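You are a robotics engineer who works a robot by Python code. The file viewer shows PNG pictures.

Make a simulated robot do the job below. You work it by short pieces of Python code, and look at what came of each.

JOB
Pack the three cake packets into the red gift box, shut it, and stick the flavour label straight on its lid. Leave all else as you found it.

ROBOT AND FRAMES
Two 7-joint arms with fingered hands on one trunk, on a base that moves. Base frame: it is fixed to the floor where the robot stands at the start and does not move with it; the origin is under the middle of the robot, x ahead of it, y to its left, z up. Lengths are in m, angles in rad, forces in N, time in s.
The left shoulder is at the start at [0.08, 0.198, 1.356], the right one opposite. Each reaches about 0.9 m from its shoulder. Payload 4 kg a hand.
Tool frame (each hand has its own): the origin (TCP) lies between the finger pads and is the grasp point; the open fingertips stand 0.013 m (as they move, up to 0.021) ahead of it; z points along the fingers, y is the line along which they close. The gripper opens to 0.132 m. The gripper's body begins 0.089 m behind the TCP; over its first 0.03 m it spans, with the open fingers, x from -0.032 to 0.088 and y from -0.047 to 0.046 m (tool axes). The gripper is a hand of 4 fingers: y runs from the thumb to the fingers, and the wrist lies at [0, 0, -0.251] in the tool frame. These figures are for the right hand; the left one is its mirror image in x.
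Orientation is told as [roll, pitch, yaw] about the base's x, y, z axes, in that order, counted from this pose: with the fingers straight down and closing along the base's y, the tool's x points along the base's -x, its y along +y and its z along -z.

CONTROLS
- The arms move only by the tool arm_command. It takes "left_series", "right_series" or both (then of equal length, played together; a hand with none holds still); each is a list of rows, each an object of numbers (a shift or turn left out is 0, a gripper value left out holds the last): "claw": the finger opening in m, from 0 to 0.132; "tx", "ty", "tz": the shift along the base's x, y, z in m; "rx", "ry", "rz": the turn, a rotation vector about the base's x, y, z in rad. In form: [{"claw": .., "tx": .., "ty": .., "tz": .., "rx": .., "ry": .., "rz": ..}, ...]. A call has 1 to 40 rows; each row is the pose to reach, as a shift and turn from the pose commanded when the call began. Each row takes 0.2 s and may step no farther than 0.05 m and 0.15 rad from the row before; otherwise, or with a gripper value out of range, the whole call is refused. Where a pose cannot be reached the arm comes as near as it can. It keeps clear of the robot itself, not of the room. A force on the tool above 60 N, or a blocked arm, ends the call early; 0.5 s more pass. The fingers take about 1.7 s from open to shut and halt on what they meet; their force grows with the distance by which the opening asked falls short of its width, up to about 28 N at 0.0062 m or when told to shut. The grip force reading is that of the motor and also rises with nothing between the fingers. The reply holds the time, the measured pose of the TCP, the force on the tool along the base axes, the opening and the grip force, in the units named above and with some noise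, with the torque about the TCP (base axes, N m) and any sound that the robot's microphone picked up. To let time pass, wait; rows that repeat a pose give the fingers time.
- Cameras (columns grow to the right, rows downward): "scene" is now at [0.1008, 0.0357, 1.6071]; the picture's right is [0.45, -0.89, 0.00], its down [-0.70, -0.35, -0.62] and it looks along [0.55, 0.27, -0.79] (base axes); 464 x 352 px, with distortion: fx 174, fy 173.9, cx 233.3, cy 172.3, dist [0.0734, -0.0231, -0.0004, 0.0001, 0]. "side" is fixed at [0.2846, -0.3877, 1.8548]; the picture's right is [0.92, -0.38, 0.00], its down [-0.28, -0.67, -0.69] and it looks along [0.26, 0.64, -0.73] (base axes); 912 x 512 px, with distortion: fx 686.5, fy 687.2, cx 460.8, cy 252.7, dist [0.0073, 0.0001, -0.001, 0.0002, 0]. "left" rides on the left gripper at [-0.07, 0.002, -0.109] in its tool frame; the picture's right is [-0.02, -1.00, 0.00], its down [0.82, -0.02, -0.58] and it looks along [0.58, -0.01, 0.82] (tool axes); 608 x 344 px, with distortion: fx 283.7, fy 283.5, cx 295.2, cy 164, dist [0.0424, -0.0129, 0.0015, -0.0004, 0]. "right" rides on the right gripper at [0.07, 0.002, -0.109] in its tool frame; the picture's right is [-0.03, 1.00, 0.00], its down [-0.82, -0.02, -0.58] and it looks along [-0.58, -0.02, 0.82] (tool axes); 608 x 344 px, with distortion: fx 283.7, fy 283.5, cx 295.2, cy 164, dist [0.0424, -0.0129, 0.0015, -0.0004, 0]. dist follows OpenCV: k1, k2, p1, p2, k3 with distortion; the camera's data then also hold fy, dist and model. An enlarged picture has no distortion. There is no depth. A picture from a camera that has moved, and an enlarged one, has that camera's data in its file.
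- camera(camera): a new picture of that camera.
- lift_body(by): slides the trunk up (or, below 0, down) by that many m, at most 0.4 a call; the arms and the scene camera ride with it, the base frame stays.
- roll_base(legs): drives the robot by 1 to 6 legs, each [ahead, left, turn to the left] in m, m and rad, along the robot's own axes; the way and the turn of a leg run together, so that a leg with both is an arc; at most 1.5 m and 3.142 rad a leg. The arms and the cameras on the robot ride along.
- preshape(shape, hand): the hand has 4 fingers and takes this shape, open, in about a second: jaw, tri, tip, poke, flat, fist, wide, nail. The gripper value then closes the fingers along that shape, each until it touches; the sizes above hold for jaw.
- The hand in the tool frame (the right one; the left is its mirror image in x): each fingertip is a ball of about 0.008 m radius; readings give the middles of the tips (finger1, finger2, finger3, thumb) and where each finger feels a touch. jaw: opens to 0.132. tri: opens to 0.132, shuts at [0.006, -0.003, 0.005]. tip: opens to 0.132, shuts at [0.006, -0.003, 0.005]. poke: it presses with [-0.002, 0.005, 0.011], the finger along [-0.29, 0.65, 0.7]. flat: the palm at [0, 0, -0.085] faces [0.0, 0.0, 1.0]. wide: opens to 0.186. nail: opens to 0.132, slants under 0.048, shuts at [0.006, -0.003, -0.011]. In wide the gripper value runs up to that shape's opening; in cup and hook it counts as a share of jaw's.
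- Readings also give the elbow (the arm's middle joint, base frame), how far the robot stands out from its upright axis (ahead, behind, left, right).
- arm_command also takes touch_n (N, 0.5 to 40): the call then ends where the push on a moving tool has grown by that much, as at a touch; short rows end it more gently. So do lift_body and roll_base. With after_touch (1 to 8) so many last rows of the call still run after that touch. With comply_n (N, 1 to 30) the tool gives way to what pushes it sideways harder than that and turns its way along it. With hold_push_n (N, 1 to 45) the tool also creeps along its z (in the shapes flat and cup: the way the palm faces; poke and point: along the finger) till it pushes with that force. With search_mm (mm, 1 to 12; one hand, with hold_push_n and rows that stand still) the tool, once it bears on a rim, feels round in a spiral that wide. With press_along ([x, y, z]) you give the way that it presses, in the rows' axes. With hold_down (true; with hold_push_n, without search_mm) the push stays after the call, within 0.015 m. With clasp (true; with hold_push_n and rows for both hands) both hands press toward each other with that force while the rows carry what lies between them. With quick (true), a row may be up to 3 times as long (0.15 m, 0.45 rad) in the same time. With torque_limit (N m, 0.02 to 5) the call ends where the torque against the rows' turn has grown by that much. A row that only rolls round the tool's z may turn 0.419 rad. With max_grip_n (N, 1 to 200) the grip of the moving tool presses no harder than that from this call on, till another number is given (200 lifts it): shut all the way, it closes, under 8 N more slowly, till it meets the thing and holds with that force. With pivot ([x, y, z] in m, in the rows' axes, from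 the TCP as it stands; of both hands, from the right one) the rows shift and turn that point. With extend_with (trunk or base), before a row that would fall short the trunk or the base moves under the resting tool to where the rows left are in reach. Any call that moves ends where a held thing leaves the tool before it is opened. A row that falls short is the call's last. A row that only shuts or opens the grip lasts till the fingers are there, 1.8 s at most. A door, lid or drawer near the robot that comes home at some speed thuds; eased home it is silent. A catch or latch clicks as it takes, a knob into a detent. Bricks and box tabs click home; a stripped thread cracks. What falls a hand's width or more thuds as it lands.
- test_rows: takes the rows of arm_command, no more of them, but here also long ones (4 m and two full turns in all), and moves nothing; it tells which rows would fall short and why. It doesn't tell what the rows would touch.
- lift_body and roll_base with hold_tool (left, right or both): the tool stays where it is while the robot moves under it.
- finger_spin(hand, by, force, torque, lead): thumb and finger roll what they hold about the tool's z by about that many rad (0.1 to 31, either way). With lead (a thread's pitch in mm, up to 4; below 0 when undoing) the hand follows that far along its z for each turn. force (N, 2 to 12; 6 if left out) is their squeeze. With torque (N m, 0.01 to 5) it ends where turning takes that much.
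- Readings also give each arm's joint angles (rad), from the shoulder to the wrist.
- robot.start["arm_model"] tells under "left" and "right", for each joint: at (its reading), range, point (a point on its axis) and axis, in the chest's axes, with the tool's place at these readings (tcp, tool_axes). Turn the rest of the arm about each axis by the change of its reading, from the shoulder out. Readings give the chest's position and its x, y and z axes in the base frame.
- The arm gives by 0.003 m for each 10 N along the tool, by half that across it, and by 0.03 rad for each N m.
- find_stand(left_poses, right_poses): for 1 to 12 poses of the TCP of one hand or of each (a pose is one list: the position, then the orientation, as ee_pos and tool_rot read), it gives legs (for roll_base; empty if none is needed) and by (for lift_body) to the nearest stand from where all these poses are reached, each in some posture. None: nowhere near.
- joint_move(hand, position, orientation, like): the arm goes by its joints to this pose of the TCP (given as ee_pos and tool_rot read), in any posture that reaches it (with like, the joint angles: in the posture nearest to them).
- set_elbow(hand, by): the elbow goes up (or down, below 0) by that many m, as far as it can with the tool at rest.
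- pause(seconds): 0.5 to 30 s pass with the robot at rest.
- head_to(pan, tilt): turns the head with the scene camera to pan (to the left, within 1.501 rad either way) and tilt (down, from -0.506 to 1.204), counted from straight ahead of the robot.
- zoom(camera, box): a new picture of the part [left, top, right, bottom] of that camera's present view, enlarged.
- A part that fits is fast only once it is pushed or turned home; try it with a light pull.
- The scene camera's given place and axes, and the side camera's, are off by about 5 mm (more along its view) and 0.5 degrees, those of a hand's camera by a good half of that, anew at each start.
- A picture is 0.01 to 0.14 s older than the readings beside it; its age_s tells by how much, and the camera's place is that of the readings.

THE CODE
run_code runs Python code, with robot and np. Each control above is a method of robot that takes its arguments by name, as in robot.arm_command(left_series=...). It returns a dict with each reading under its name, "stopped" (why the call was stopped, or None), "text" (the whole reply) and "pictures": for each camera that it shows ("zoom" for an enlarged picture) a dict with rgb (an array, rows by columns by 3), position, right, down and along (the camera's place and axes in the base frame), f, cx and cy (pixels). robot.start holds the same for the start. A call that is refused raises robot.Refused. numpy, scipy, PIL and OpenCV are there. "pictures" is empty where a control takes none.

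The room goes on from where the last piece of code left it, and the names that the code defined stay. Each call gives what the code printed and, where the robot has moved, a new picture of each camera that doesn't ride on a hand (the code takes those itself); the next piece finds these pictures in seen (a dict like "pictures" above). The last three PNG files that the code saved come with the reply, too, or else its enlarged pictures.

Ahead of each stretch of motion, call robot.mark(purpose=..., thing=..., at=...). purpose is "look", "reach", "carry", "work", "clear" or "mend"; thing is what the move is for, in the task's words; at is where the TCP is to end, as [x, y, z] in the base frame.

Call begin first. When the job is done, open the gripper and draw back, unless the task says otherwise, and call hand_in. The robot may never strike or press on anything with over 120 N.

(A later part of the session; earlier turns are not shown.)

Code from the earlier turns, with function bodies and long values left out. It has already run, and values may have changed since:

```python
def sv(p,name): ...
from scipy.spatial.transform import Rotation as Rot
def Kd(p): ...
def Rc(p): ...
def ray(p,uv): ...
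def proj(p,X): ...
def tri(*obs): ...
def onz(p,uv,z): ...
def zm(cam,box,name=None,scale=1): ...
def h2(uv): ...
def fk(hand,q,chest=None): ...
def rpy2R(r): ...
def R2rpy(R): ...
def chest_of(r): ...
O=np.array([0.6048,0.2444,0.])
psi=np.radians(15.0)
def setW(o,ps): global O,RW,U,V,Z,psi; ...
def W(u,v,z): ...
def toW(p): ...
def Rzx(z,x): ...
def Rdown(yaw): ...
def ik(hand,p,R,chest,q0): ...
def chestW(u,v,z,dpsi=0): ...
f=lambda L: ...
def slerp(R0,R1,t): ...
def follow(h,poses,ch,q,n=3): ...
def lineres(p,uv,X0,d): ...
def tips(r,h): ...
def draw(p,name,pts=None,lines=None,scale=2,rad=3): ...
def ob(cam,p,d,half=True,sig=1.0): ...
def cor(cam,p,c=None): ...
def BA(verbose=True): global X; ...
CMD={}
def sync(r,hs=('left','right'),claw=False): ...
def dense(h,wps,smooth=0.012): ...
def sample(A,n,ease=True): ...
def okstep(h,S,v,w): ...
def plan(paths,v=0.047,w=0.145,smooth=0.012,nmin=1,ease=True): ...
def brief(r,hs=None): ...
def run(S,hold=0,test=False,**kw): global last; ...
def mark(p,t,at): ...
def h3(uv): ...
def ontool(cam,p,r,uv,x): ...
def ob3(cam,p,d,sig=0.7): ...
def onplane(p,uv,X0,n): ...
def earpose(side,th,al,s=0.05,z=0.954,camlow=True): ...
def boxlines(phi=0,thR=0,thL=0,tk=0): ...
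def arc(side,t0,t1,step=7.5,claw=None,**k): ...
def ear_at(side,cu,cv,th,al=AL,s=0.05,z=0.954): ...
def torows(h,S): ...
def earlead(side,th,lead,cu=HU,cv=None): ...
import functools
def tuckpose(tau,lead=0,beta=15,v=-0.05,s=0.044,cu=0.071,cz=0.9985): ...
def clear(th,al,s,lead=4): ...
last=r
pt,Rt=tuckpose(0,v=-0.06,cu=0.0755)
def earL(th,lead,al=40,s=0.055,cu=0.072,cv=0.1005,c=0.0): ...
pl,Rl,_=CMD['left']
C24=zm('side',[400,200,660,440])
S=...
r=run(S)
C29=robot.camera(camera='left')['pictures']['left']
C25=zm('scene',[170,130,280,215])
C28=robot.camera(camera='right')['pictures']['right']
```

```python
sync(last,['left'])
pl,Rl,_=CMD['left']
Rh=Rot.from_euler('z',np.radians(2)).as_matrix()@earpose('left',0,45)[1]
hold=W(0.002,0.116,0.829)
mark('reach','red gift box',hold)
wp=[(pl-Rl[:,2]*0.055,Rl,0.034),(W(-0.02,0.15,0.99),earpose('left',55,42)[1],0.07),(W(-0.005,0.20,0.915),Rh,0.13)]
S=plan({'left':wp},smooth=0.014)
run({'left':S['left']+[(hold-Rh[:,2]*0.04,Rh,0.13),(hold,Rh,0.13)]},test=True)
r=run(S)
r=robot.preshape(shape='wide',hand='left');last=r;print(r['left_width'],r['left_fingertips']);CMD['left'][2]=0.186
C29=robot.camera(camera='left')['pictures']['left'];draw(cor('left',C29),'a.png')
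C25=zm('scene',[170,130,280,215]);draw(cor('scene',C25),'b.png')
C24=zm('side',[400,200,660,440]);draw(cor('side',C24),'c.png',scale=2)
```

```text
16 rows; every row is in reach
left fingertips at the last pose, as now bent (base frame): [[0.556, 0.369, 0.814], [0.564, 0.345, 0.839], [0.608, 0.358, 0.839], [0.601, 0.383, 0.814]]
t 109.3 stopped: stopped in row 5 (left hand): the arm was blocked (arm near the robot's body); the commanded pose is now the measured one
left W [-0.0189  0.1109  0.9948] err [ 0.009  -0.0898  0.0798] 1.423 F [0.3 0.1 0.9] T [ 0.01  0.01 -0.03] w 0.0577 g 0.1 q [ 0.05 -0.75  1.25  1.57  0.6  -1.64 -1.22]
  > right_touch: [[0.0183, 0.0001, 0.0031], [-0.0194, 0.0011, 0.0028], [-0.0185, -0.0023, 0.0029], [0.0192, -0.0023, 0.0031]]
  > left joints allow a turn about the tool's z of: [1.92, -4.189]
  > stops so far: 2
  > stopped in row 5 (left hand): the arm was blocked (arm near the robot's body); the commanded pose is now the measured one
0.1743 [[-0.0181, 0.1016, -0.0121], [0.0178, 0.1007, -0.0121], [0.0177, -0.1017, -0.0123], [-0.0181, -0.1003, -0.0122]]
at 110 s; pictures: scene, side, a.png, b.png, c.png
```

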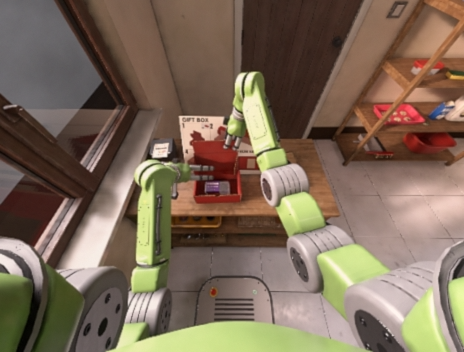

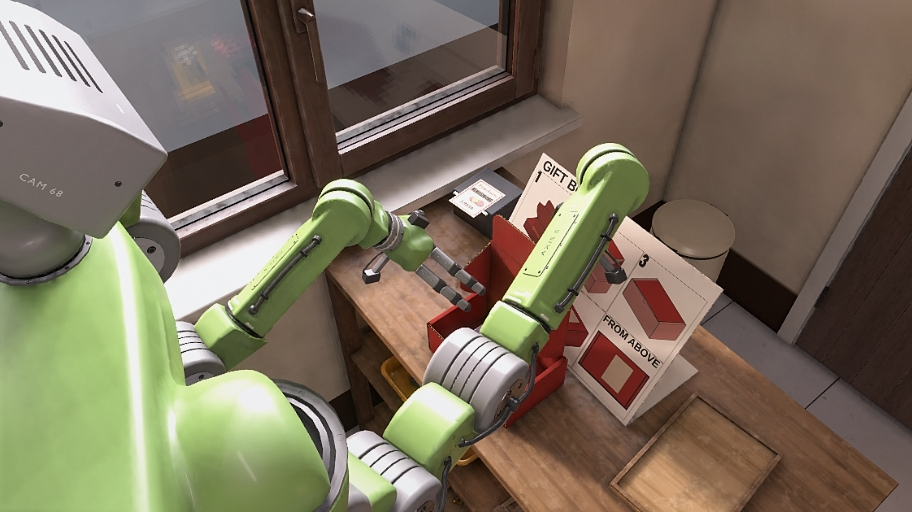

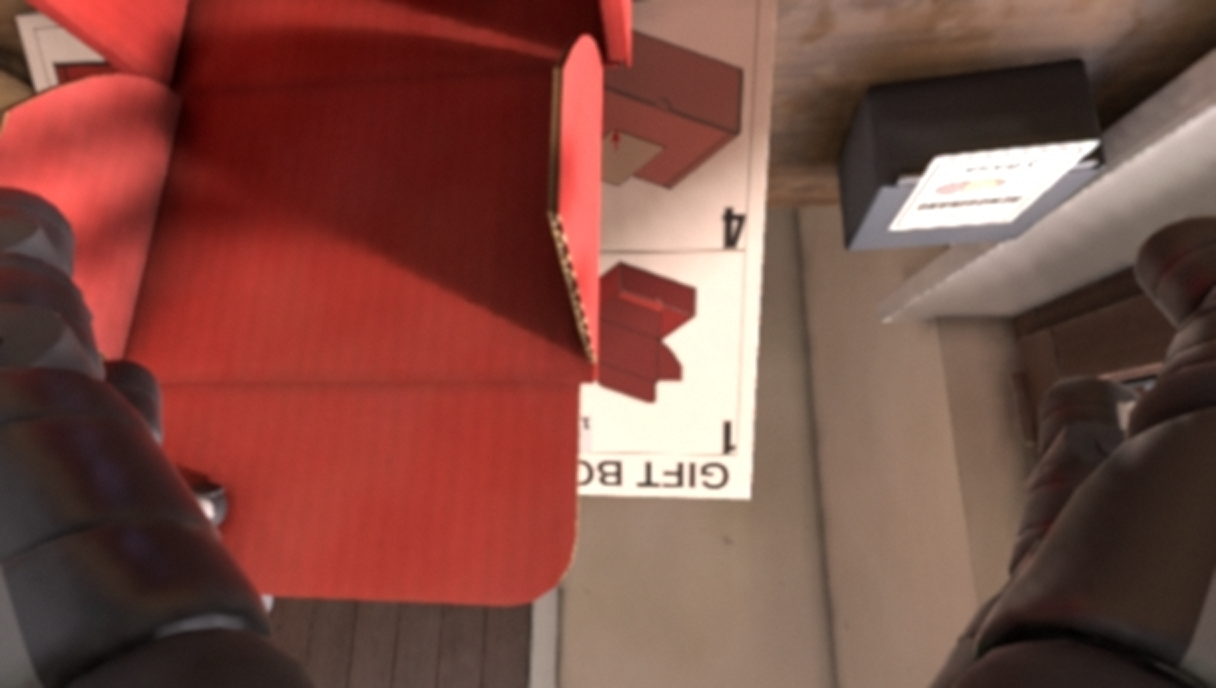

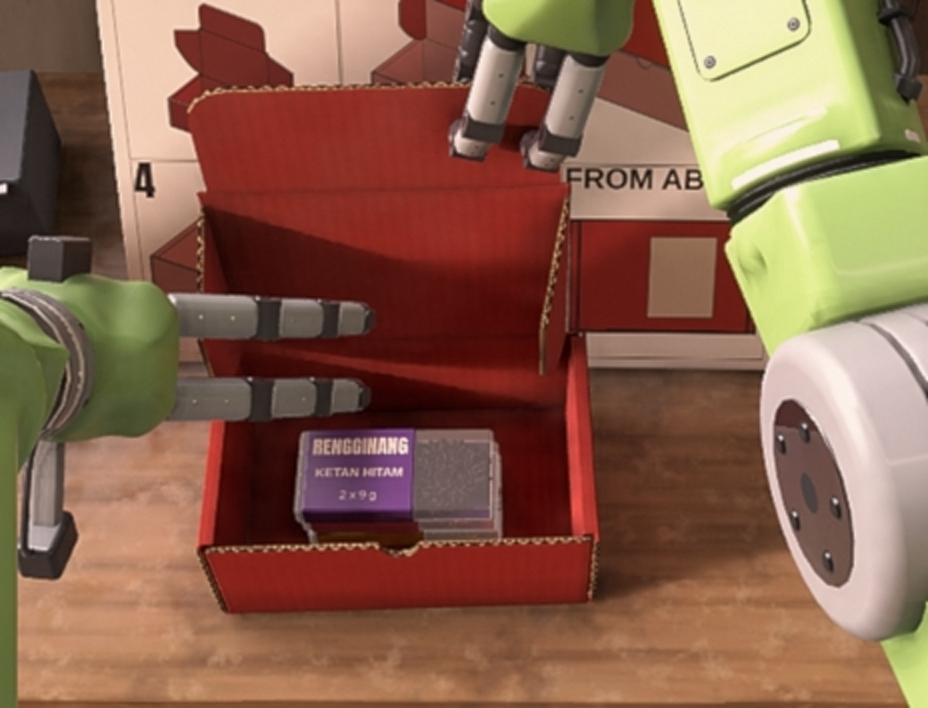

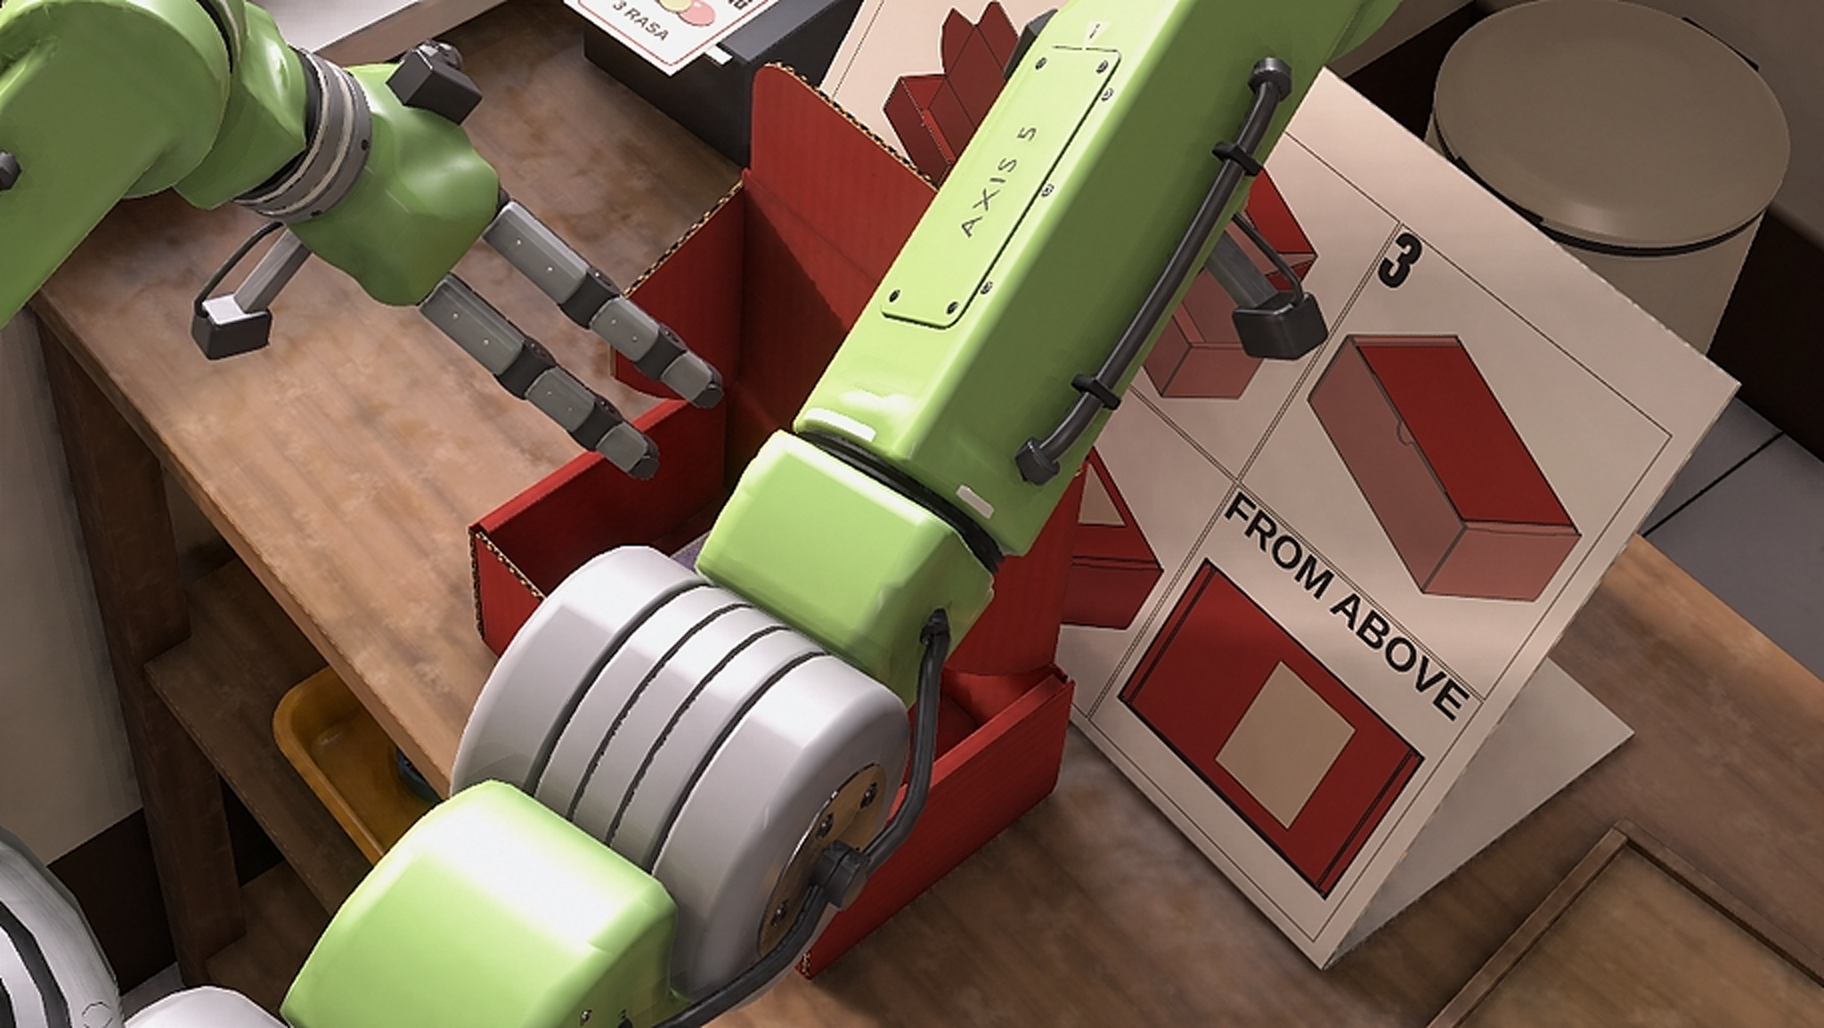

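```python
class Halt(Exception): pass
def go(S,**kw):
    r=run(S,**kw)
    if r['stopped'] and 'touch_n' not in kw: raise Halt(r['stopped'])
    return r
s_,d_=cor('scene',C25),cor('side',C24)
Q={}
for n,a,b in [('FLtop',(198,548),(469,528)),('BRtop',(585,335),(1075,680)),('lidL',(199,193),(744,169)),('FRbot',(590,601),(806,978))]:
    Q[n],e=tri((s_,h2(a)),(d_,h2(b)));print(n,toW(Q[n]),e)
print(toW(onz(s_,h2((598,537)),0.8645)))
sync(last,['left']);CMD['left'][2]=0.186
def torows(h,S):
    p0,R0,c0=CMD[h];rows=[];usec=any(abs(s[2]-c0)>1e-5 for s in S);pv=np.zeros(3)
    for p,R,c in S:
        d=p-p0;rv=Rot.from_matrix(R@R0.T).as_rotvec();m=np.linalg.norm(rv)
        if m>1e-6:
            alt=rv/m*(m-2*np.pi)
            if np.linalg.norm(alt-pv)<np.linalg.norm(rv-pv): rv=alt
        pv=rv;row=dict(zip(['tx','ty','tz','rx','ry','rz'],map(float,np.r_[d,rv])))
        if usec: row['claw']=float(np.clip(c,0,0.186 if last[h+'_shape']=='wide' else 0.132))
        rows.append(row)
    return rows
hold=W(0.0005,0.1165,0.829)
pre=hold+V*0.04+Z*0.012
wp=[(W(-0.008,0.165,0.975),earpose('left',52,42)[1],0.18),(W(-0.002,0.19,0.90),earpose('left',12,45)[1],0.17),(pre,Rh,0.162)]
S=plan({'left':wp},smooth=0.016)
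r=go(S);print(r['left_fingertips'],toW(tips(r,'left')))
C29=robot.camera(camera='left')['pictures']['left'];draw(cor('left',C29),'a.png')
C25=zm('scene',[160,130,280,225]);draw(cor('scene',C25),'b.png',tips(r,'left'))
C24=zm('side',[360,200,620,440]);draw(cor('side',C24),'c.png',tips(r,'left'),scale=2)
```

```text
FLtop [-0.0672  0.1068  0.8646] [0.0013, 0.0013]
BRtop [ 0.0807 -0.1064  0.8631] [0.0013, 0.0013]
lidL [0.071  0.0993 1.0005] [0.0002, 0.0002]
FRbot [-0.0581 -0.1095  0.7819] [0.0005, 0.0005]
[-0.0587 -0.1113  0.8645]
t 114.3 stopped: None
left W [0.0012 0.1542 0.8401] err [ 0.0013 -0.0021 -0.0009] 0.004 F [-0.3  0.1 -0.4] T [0.07 0.03 0.  ] w 0.164 g 0.0 q [ 0.44  0.31  0.59  0.6   1.55 -2.26 -2.68]
  > right_touch: [[0.0182, 0.0008, 0.0039], [-0.0199, 0.0015, 0.0032], [-0.018, -0.0018, 0.0035], [0.0193, -0.003, 0.0029]]
  > left joints allow a turn about the tool's z of: [0.349, -5.934]
  > stops so far: 2
[[-0.0177, 0.0891, -0.0044], [0.0172, 0.0899, -0.0041], [0.0176, -0.09, -0.0035], [-0.0182, -0.089, -0.0042]] [[-0.0884  0.1665  0.8305]
 [-0.0883  0.1416  0.8551]
 [ 0.0915  0.1476  0.8552]
 [ 0.0896  0.1732  0.8303]]
at 114 s; pictures: scene, side, a.png, b.png, c.png
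```

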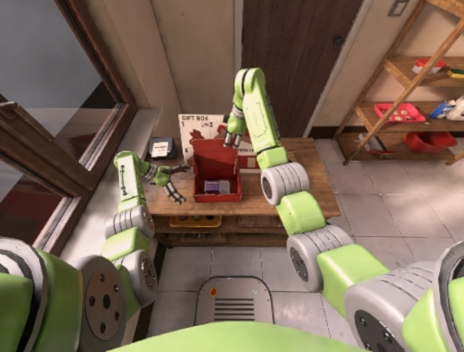

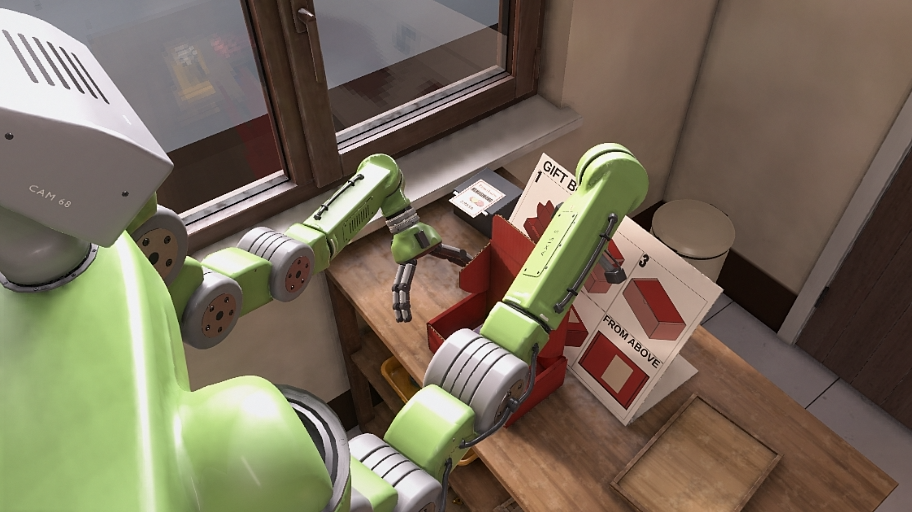

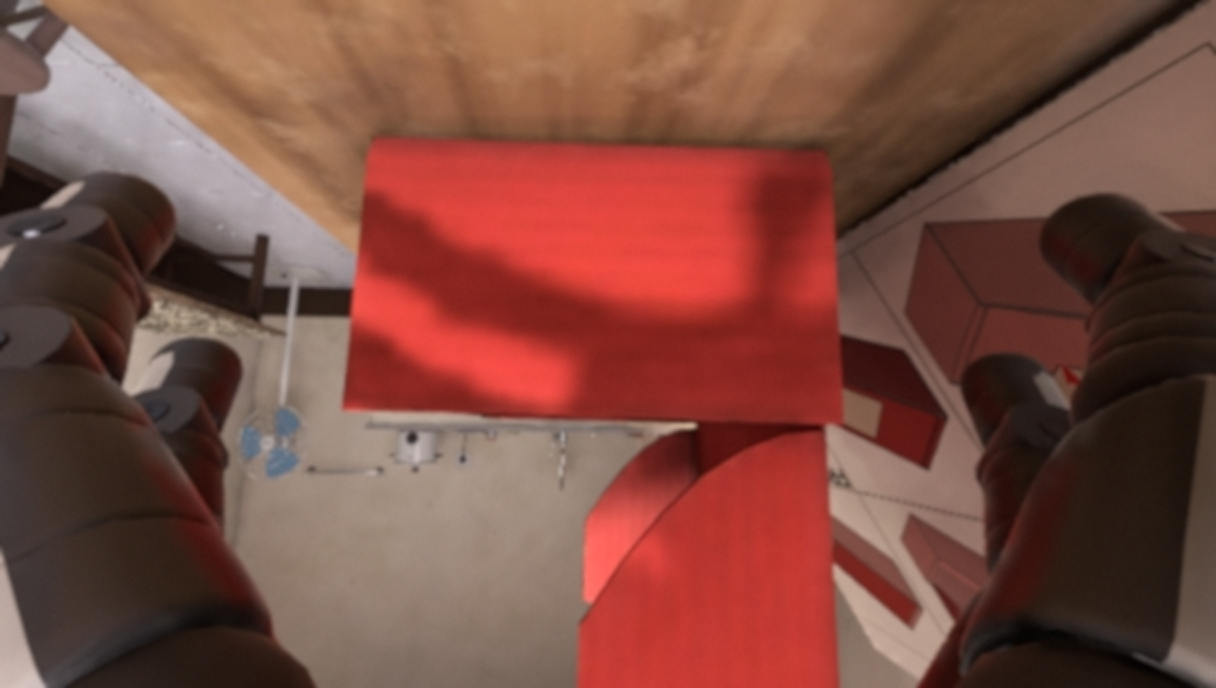

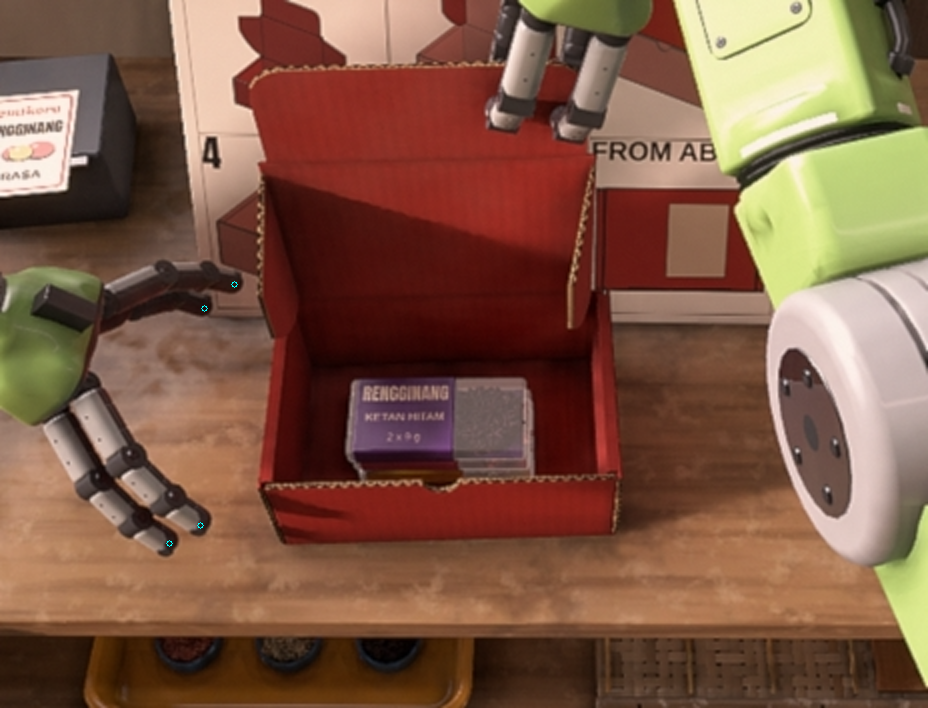

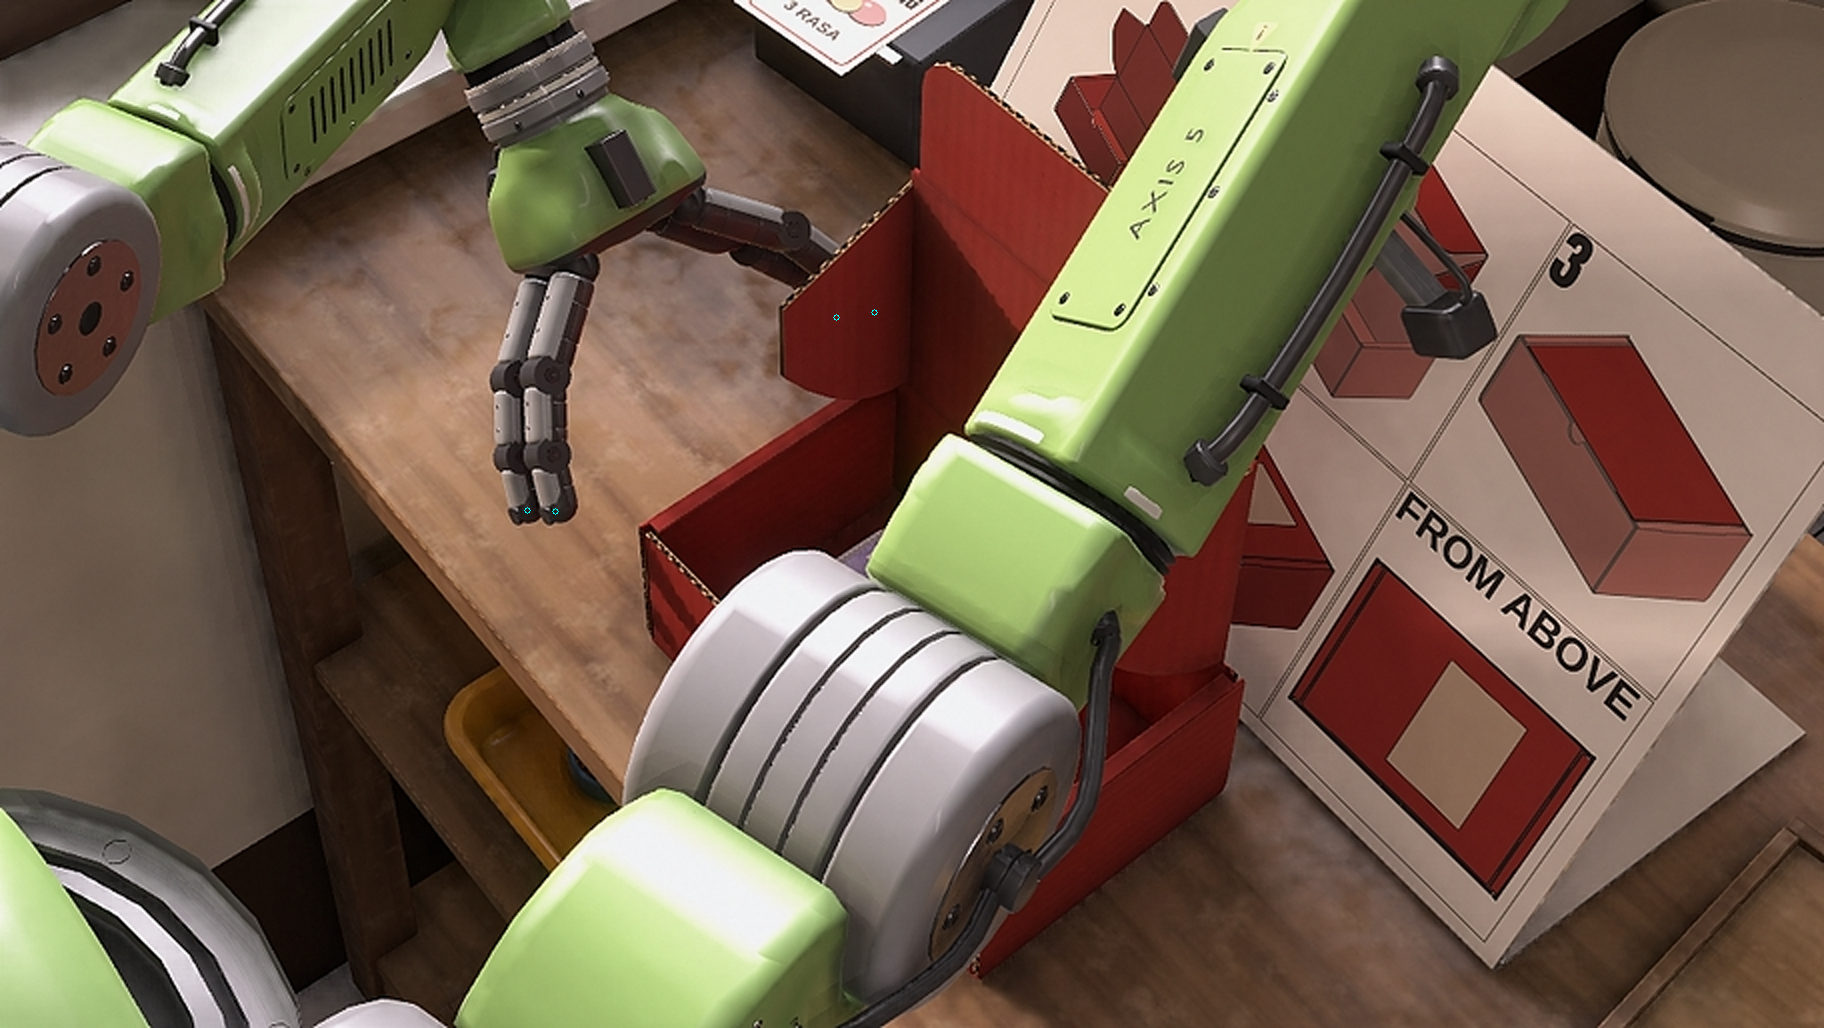

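```python
sync(last,['left']);CMD['left'][2]=0.162
hold=W(0.0025,0.1165,0.829)
S=plan({'left':[(hold,Rh,0.156)]},v=0.018);S['left'].append((hold,Rh,0.12))
r=go(S,max_grip_n=10);print(r['left_fingertips'],toW(tips(r,'left')));brief(r,['right'])
C29=robot.camera(camera='left')['pictures']['left'];draw(cor('left',C29),'a.png')
C25=zm('scene',[160,130,280,225]);draw(cor('scene',C25),'b.png',tips(r,'left'))
```

```text
t 120.4 stopped: None
left W [0.0012 0.118  0.8303] err [-0.0016  0.0011  0.0013] 0.005 F [-0.   0.3 -0.3] T [-0.06  0.01  0.03] w 0.1294 g 9.8 q [ 0.37  0.24  0.61  0.65  1.52 -2.19 -2.67]
  > left_touch: [-, [0.019, 0.0697, -0.0069], [0.0195, -0.0711, -0.0044], -]
  > right_touch: [[0.0179, 0.0, 0.0029], [-0.0193, 0.001, 0.0034], [-0.0181, -0.0019, 0.003], [0.0189, -0.0026, 0.0026]]
  > left joints allow a turn about the tool's z of: [0.349, -5.934]
  > stops so far: 2
[[-0.0182, 0.0501, 0.0095], [0.0181, 0.0759, 0.0035], [0.018, -0.0775, 0.0032], [-0.0182, -0.0659, 0.0079]] [[-0.049   0.1222  0.8106]
 [-0.0741  0.1     0.8406]
 [ 0.0792  0.1059  0.8409]
 [ 0.0668  0.1276  0.8119]]
t 120.4 stopped: None
right W [ 0.0747 -0.0604  1.043 ] err [-0.0006 -0.0006  0.0005] 0.002 F [0.8 0.4 1.1] T [-0.07 -0.04 -0.01] w 0.0059 g 24.0 q [-0.28  0.63  0.76  0.65  2.39  2.55 -0.63]
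  > left_touch: [-, [0.019, 0.0697, -0.0069], [0.0195, -0.0711, -0.0044], -]
  > right_touch: [[0.0179, 0.0, 0.0029], [-0.0193, 0.001, 0.0034], [-0.0181, -0.0019, 0.003], [0.0189, -0.0026, 0.0026]]
  > left joints allow a turn about the tool's z of: [0.349, -5.934]
  > stops so far: 2
at 121 s; pictures: scene, side, a.png, b.png
```

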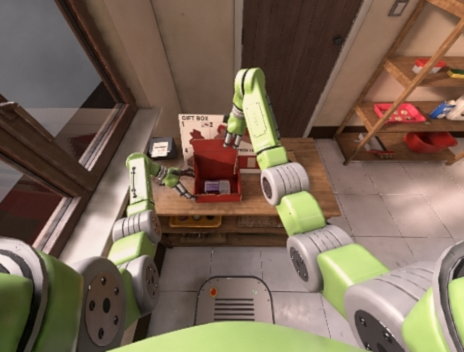

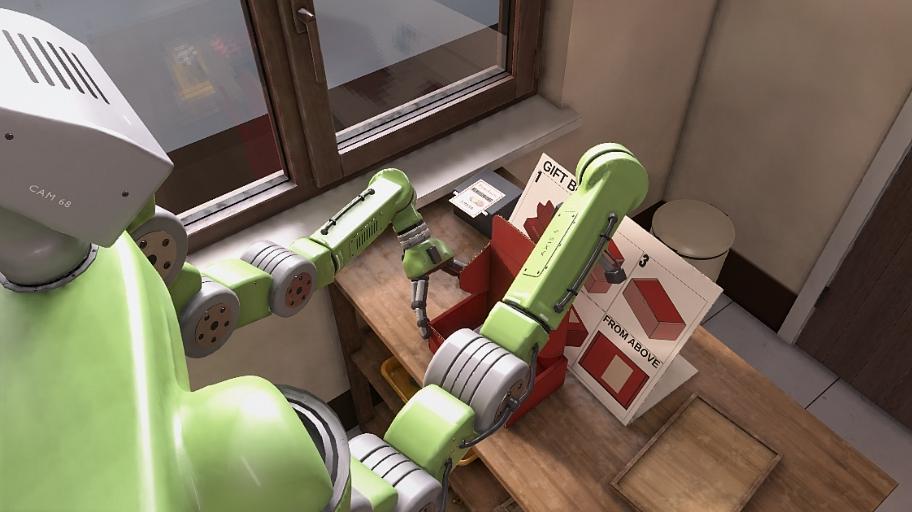

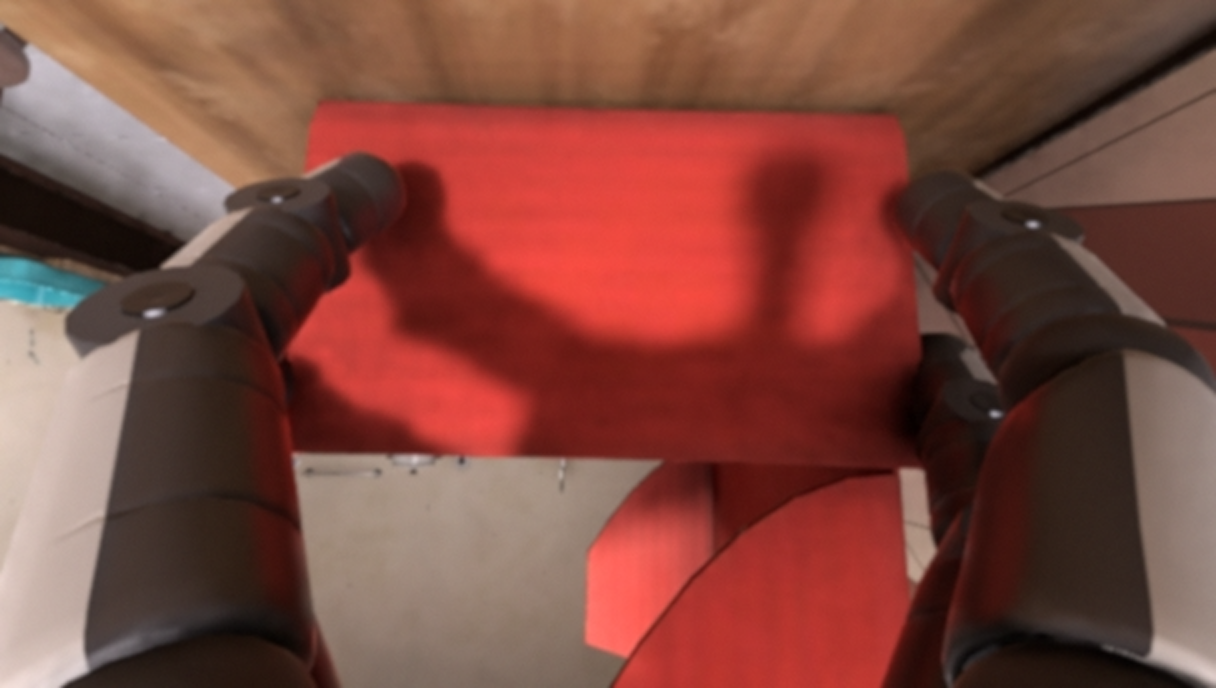

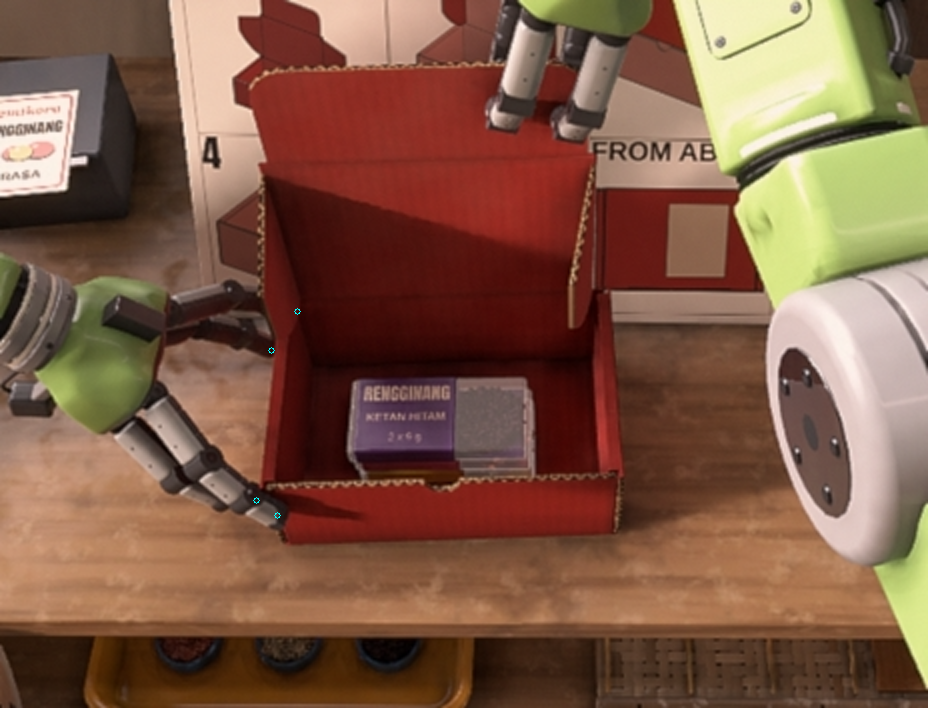

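```python
O_old,psi_old=O.copy(),psi
setW(W(0.0065,0,0),psi+np.radians(2.1))
sync(last,['right']);print(toW(CMD['right'][0]))
tp=functools.partial(tuckpose,v=-0.025,s=0.046,cu=0.0665,cz=0.9995)
pr,Rr,_=CMD['right'];p0,R0=tp(0)
mark('reach','tuck flap of the gift box',p0)
S={'right':[(pr,Rr,0.014),(pr,Rr,0.014),((pr+p0)/2,slerp(Rr,R0,.5),0.014),(p0,R0,0.014),(p0,R0,0.0)]}
r=go(S,max_grip_n=26)
mark('work','tuck flap of the gift box',tp(106,8)[0])
S={'right':[tp(t,8*min(1,t/45))+(0.0,) for t in np.linspace(0,90,14)[1:]]}
run({'right':S['right']+[tp(t,8)+(0.0,) for t in (97,103,108)]},test=True)
```

```text
[ 0.066  -0.0628  1.043 ]
t 124.5 stopped: None
right W [ 0.0661 -0.0247  1.0465] err [-0.0005  0.0002  0.001 ] 0.006 F [-0.2  0.8 -0.4] T [-0.01  0.02  0.02] w 0.0 g 26.4 q [-0.34  0.71  0.67  0.64  2.43  2.5  -0.57]
  > left_touch: [-, [0.0183, 0.0701, -0.0062], [0.0187, -0.0712, -0.005], -]
  > right_touch: [[0.0183, 0.0007, 0.0052], [-0.018, 0.001, 0.0045], [-0.0174, -0.0021, 0.005], [0.0177, -0.0027, 0.0042]]
  > right joints allow a turn about the tool's z of: [3.84, -2.618]
  > stops so far: 2
16 rows; every row is in reach
right fingertips at the last pose, as now bent (base frame): [[0.659, 0.226, 0.984], [0.642, 0.258, 0.98], [0.636, 0.256, 0.991], [0.654, 0.225, 0.996]]
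at 125 s; pictures: scene, side
```

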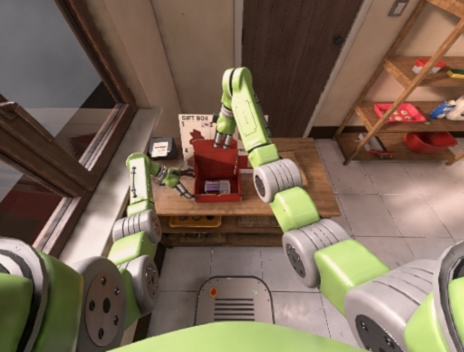

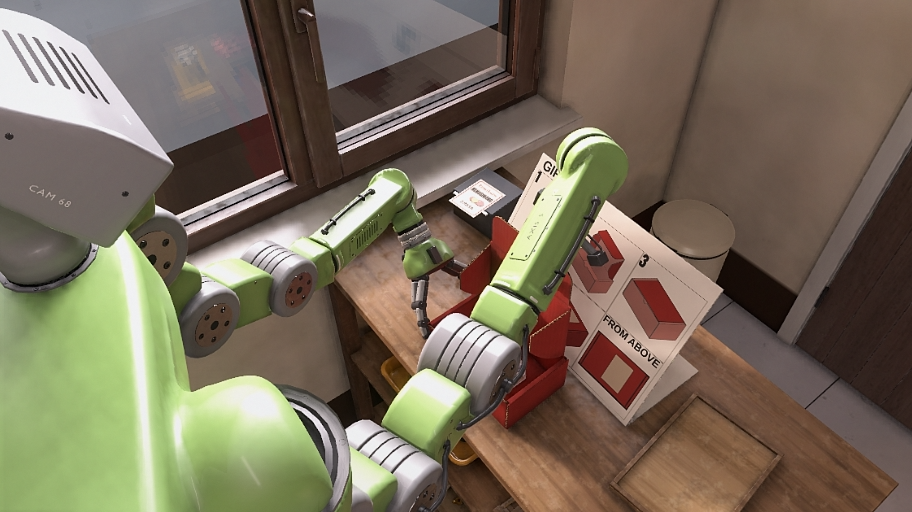

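```python
S={'right':[tp(t,8*min(1,t/45))+(0.0,) for t in np.linspace(0,50,8)[1:]]}
r=go(S);brief(r,['left'])
C28=robot.camera(camera='right')['pictures']['right'];draw(cor('right',C28),'a.png',lines=boxlines(0,100,92,50)[3:4])
C24=zm('side',[360,200,620,440]);draw(cor('side',C24),'c.png',lines=boxlines(0,100,92,50),scale=1)
C25=zm('scene',[160,130,280,225]);draw(cor('scene',C25),'b.png',lines=boxlines(0,100,92,50))
```

```text
t 128.7 stopped: None
right W [ 0.0316 -0.0248  1.0314] err [0.0002 0.0003 0.0023] 0.007 F [-2.4 -0.2  0.5] T [0.21 0.27 0.07] w 0.0006 g 25.8 q [-0.55 -0.16  0.63  1.72  2.57  1.38 -0.05]
  > left_touch: [-, [0.019, 0.0697, -0.0011], [0.0185, -0.0709, -0.0052], -]
  > right_touch: [[0.02, 0.0021, 0.0076], [-0.0172, -0.0007, 0.0073], [-0.0187, -0.0037, 0.0044], [0.0189, -0.0026, 0.0027]]
  > right joints allow a turn about the tool's z of: [2.967, -2.967]
  > stops so far: 2
t 128.7 stopped: None
left W [-0.0006  0.1177  0.8298] err [-0.0012  0.0008  0.0008] 0.007 F [ 0.   0.1 -0.1] T [0.01 0.21 0.1 ] w 0.129 g 10.7 q [ 0.37  0.25  0.6   0.65  1.52 -2.18 -2.66]
  > left_touch: [-, [0.019, 0.0697, -0.0011], [0.0185, -0.0709, -0.0052], -]
  > right_touch: [[0.02, 0.0021, 0.0076], [-0.0172, -0.0007, 0.0073], [-0.0187, -0.0037, 0.0044], [0.0189, -0.0026, 0.0027]]
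  > right joints allow a turn about the tool's z of: [2.967, -2.967]
  > stops so far: 2
at 130 s; pictures: scene, side, a.png, c.png, b.png
```

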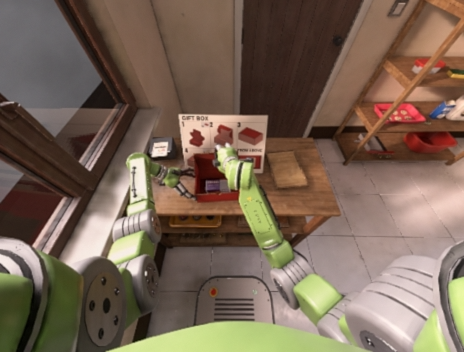

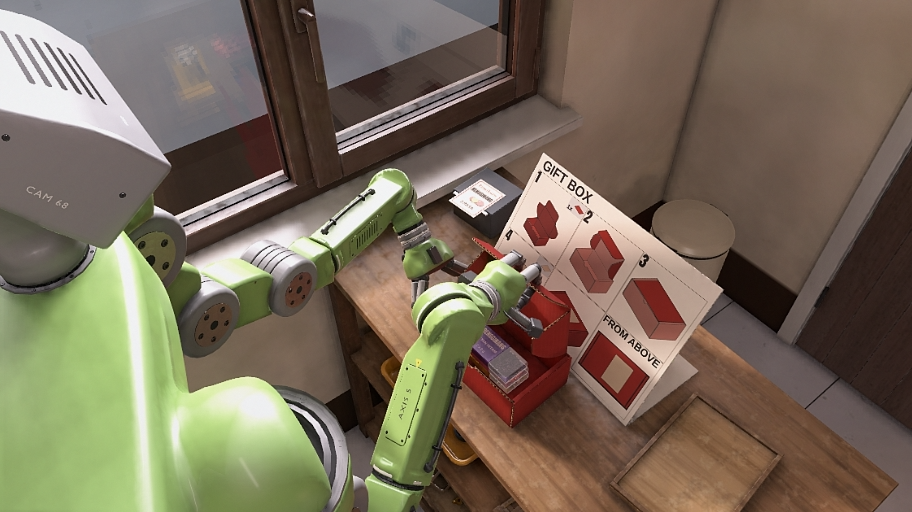

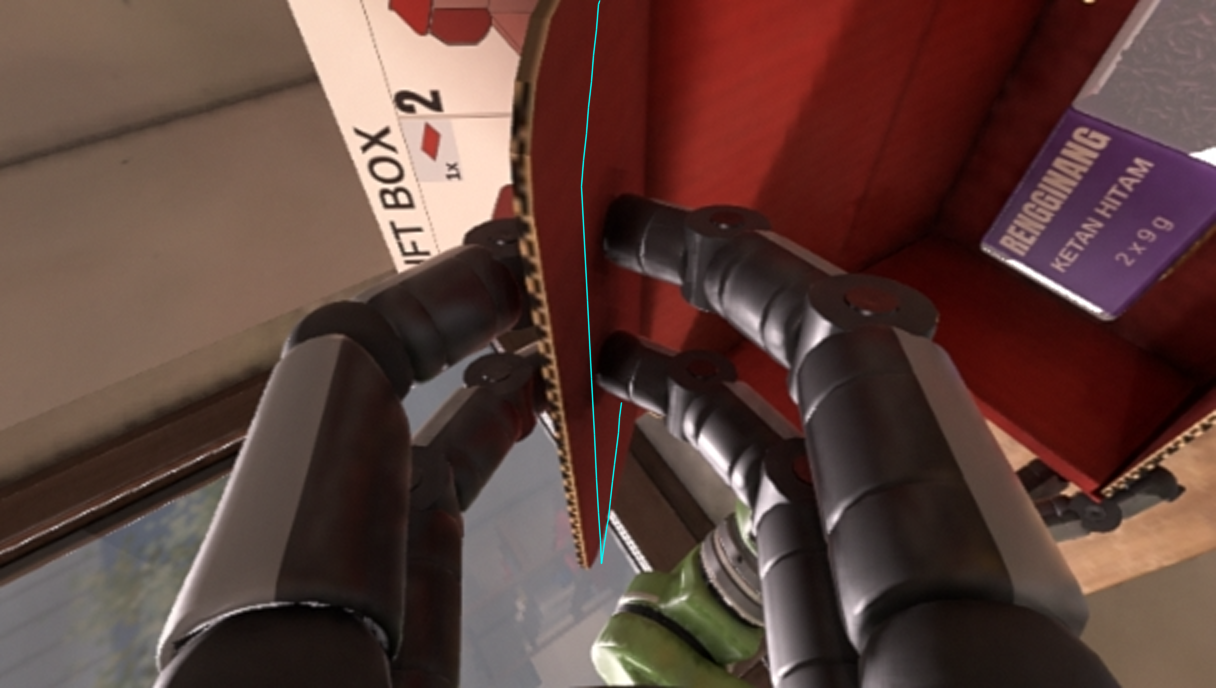

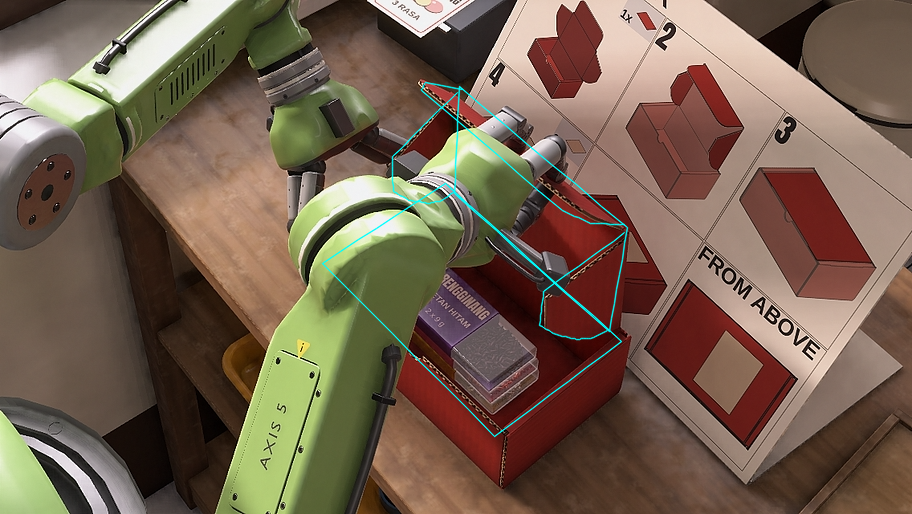

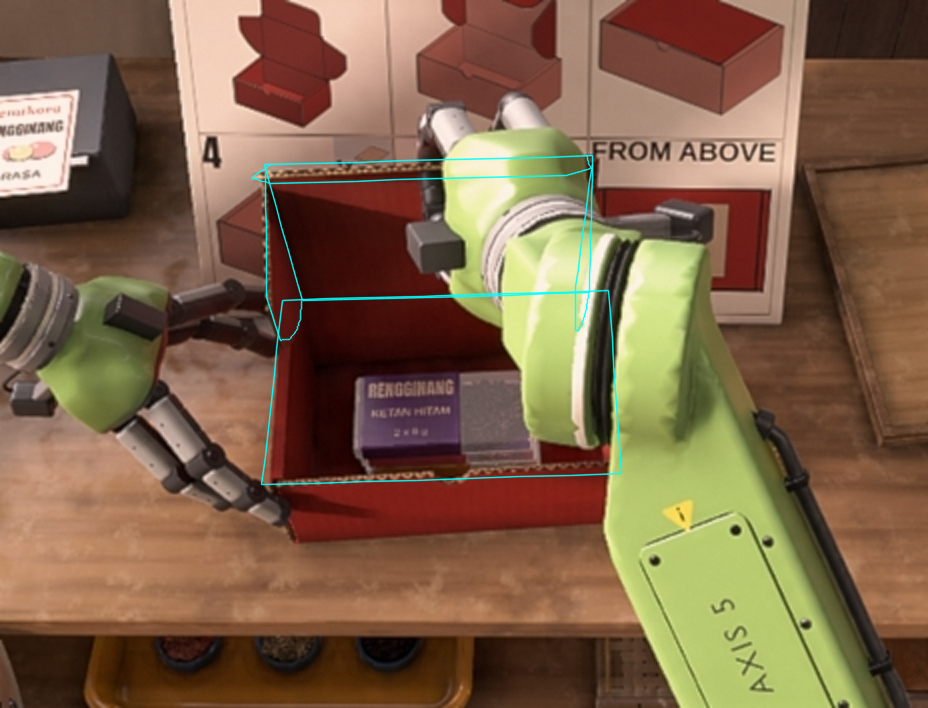

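```python
r_=cor('right',C28)
a=toW(onplane(r_,h2((588,568)),W(0,0.076,0),V));b=toW(onplane(r_,h2((632,418)),W(0,0.093,0),V));print(a,b,np.degrees(np.arctan2(b[0]-a[0],a[2]-b[2])))
def planeline(p,uv1,uv2,other):
    o,v1=ray(p,uv1);_,v2=ray(p,uv2);n=np.cross(v1,v2);return n/np.linalg.norm(n),o
d_=cor('side',C24)
for n,uv,v in [('tuck R top',(585,205),-0.085),('lidR',(627,229),-0.097),('lidL',(459,89),0.096),('tuckL',(421,80),0.083)]: print(n,toW(onplane(d_,uv,W(0,v,0),V)))
print(toW(onz(d_,(503,457),0.8645)),toW(onz(d_,(629,338),0.8645)),toW(onz(d_,(503,488),0.782)))
```

```text
[0.0129 0.076  1.0503] [0.0598 0.093  0.9987] 42.24240653508611
tuck R top [ 0.0288 -0.085   1.0453]
lidR [ 0.0666 -0.097   0.9992]
lidL [0.0694 0.096  0.9945]
tuckL [0.0169 0.083  1.0493]
[-0.076  -0.1262  0.8645] [ 0.076  -0.111   0.8645] [-0.0595 -0.1144  0.782 ]
at 130 s; pictures: none, as the robot has not moved
```

```python
tp=functools.partial(tuckpose,s=0.046,cu=0.0665,cz=0.998)
ts=np.linspace(43,104,10)[1:]
S={'right':[tp(t,17,v=-0.025+0.003*min(1,i/3),cu=0.0645+0.003*min(1,i/4))+(0.0,) for i,t in enumerate(ts)]}
print(toW(S['right'][0][0]))
run(S,test=True)
r=go(S);brief(r,['left'])
C28=robot.camera(camera='right')['pictures']['right'];draw(cor('right',C28),'a.png',lines=boxlines(0,100,92,104)[3:4])
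C24=zm('side',[360,200,620,440]);draw(cor('side',C24),'c.png',lines=boxlines(0,100,92,104),scale=2)
C25=zm('scene',[160,130,280,225]);draw(cor('scene',C25),'b.png')
```

```text
[ 0.0294 -0.025   1.0277]
9 rows; every row is in reach
right fingertips at the last pose, as now bent (base frame): [[0.658, 0.229, 0.987], [0.64, 0.26, 0.983], [0.635, 0.259, 0.994], [0.653, 0.227, 0.997]]
Traceback (most recent call last):
  File "code70", line 7, in <module>
    r=go(S);brief(r,['left'])
  File "code65", line 4, in go
    r=run(S,**kw)
  File "code16", line 61, in run
    r=robot.arm_command(**{h+'_series':torows(h,s[i:i+40]) for h,s in S.items()},**kw);last=r
Refused: row 1 steps farther than a row can; nothing moved
at 132 s; pictures: scene, side
```

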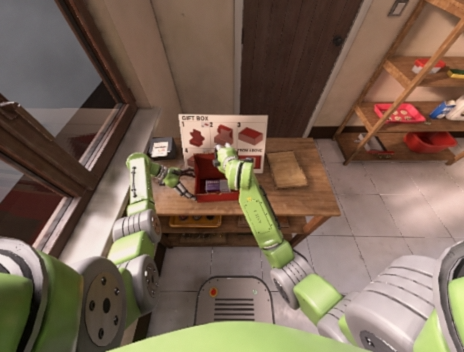

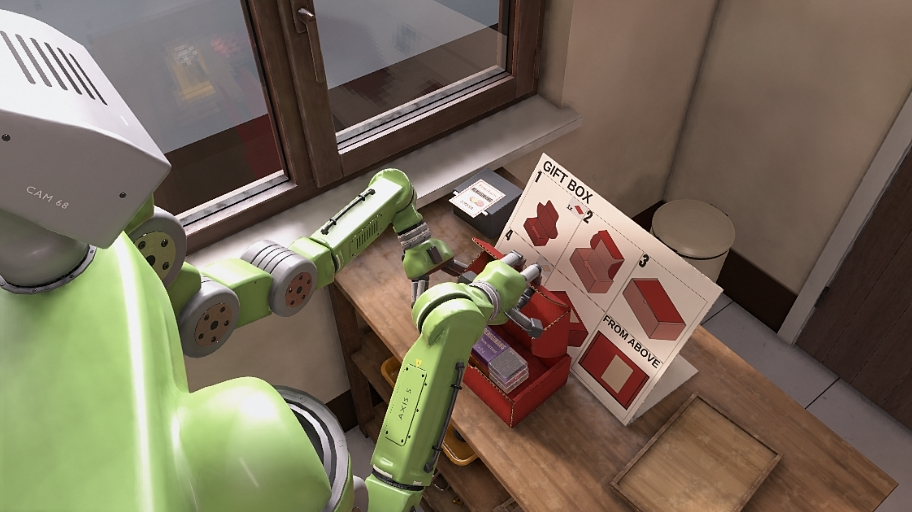

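```python
ts=np.linspace(41,104,10)[1:]
S={'right':[tp(t,17,v=-0.025+0.003*min(1,i/3),cu=0.0645+0.003*min(1,i/4))+(0.0,) for i,t in enumerate(ts)]}
r=go(S);brief(r,['left'])
C28=robot.camera(camera='right')['pictures']['right'];draw(cor('right',C28),'a.png',lines=boxlines(0,100,92,104)[3:4])
C24=zm('side',[360,200,620,440]);draw(cor('side',C24),'c.png',lines=boxlines(0,100,92,104),scale=2)
C25=zm('scene',[160,130,280,225]);draw(cor('scene',C25),'b.png')
```

```text
t 137.2 stopped: None
right W [ 0.0232 -0.0218  0.988 ] err [0.0002 0.0003 0.0011] 0.01 F [-2.3  0.9  0.4] T [0.12 0.23 0.17] w 0.0 g 25.9 q [-0.57  0.18 -0.24  1.37  0.02  0.94  2.44]
  > left_touch: [-, [0.0186, 0.0703, -0.0004], [0.0186, -0.0705, -0.0045], -]
  > right_touch: [[0.019, 0.0036, 0.0061], [-0.0182, 0.0008, 0.0065], [-0.0182, -0.0031, 0.0043], [0.0194, -0.0015, 0.0032]]
  > right joints allow a turn about the tool's z of: [0.524, -5.411]
  > stops so far: 2
t 137.2 stopped: None
left W [-0.0008  0.1176  0.8303] err [-0.0013  0.0007  0.0013] 0.005 F [ 0.5 -0.6  0.7] T [ 0.04  0.01 -0.07] w 0.1289 g 9.8 q [ 0.37  0.25  0.6   0.65  1.52 -2.18 -2.67]
  > left_touch: [-, [0.0186, 0.0703, -0.0004], [0.0186, -0.0705, -0.0045], -]
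  > right_touch: [[0.019, 0.0036, 0.0061], [-0.0182, 0.0008, 0.0065], [-0.0182, -0.0031, 0.0043], [0.0194, -0.0015, 0.0032]]
  > right joints allow a turn about the tool's z of: [0.524, -5.411]
  > stops so far: 2
at 140 s; pictures: scene, side, a.png, c.png, b.png
```

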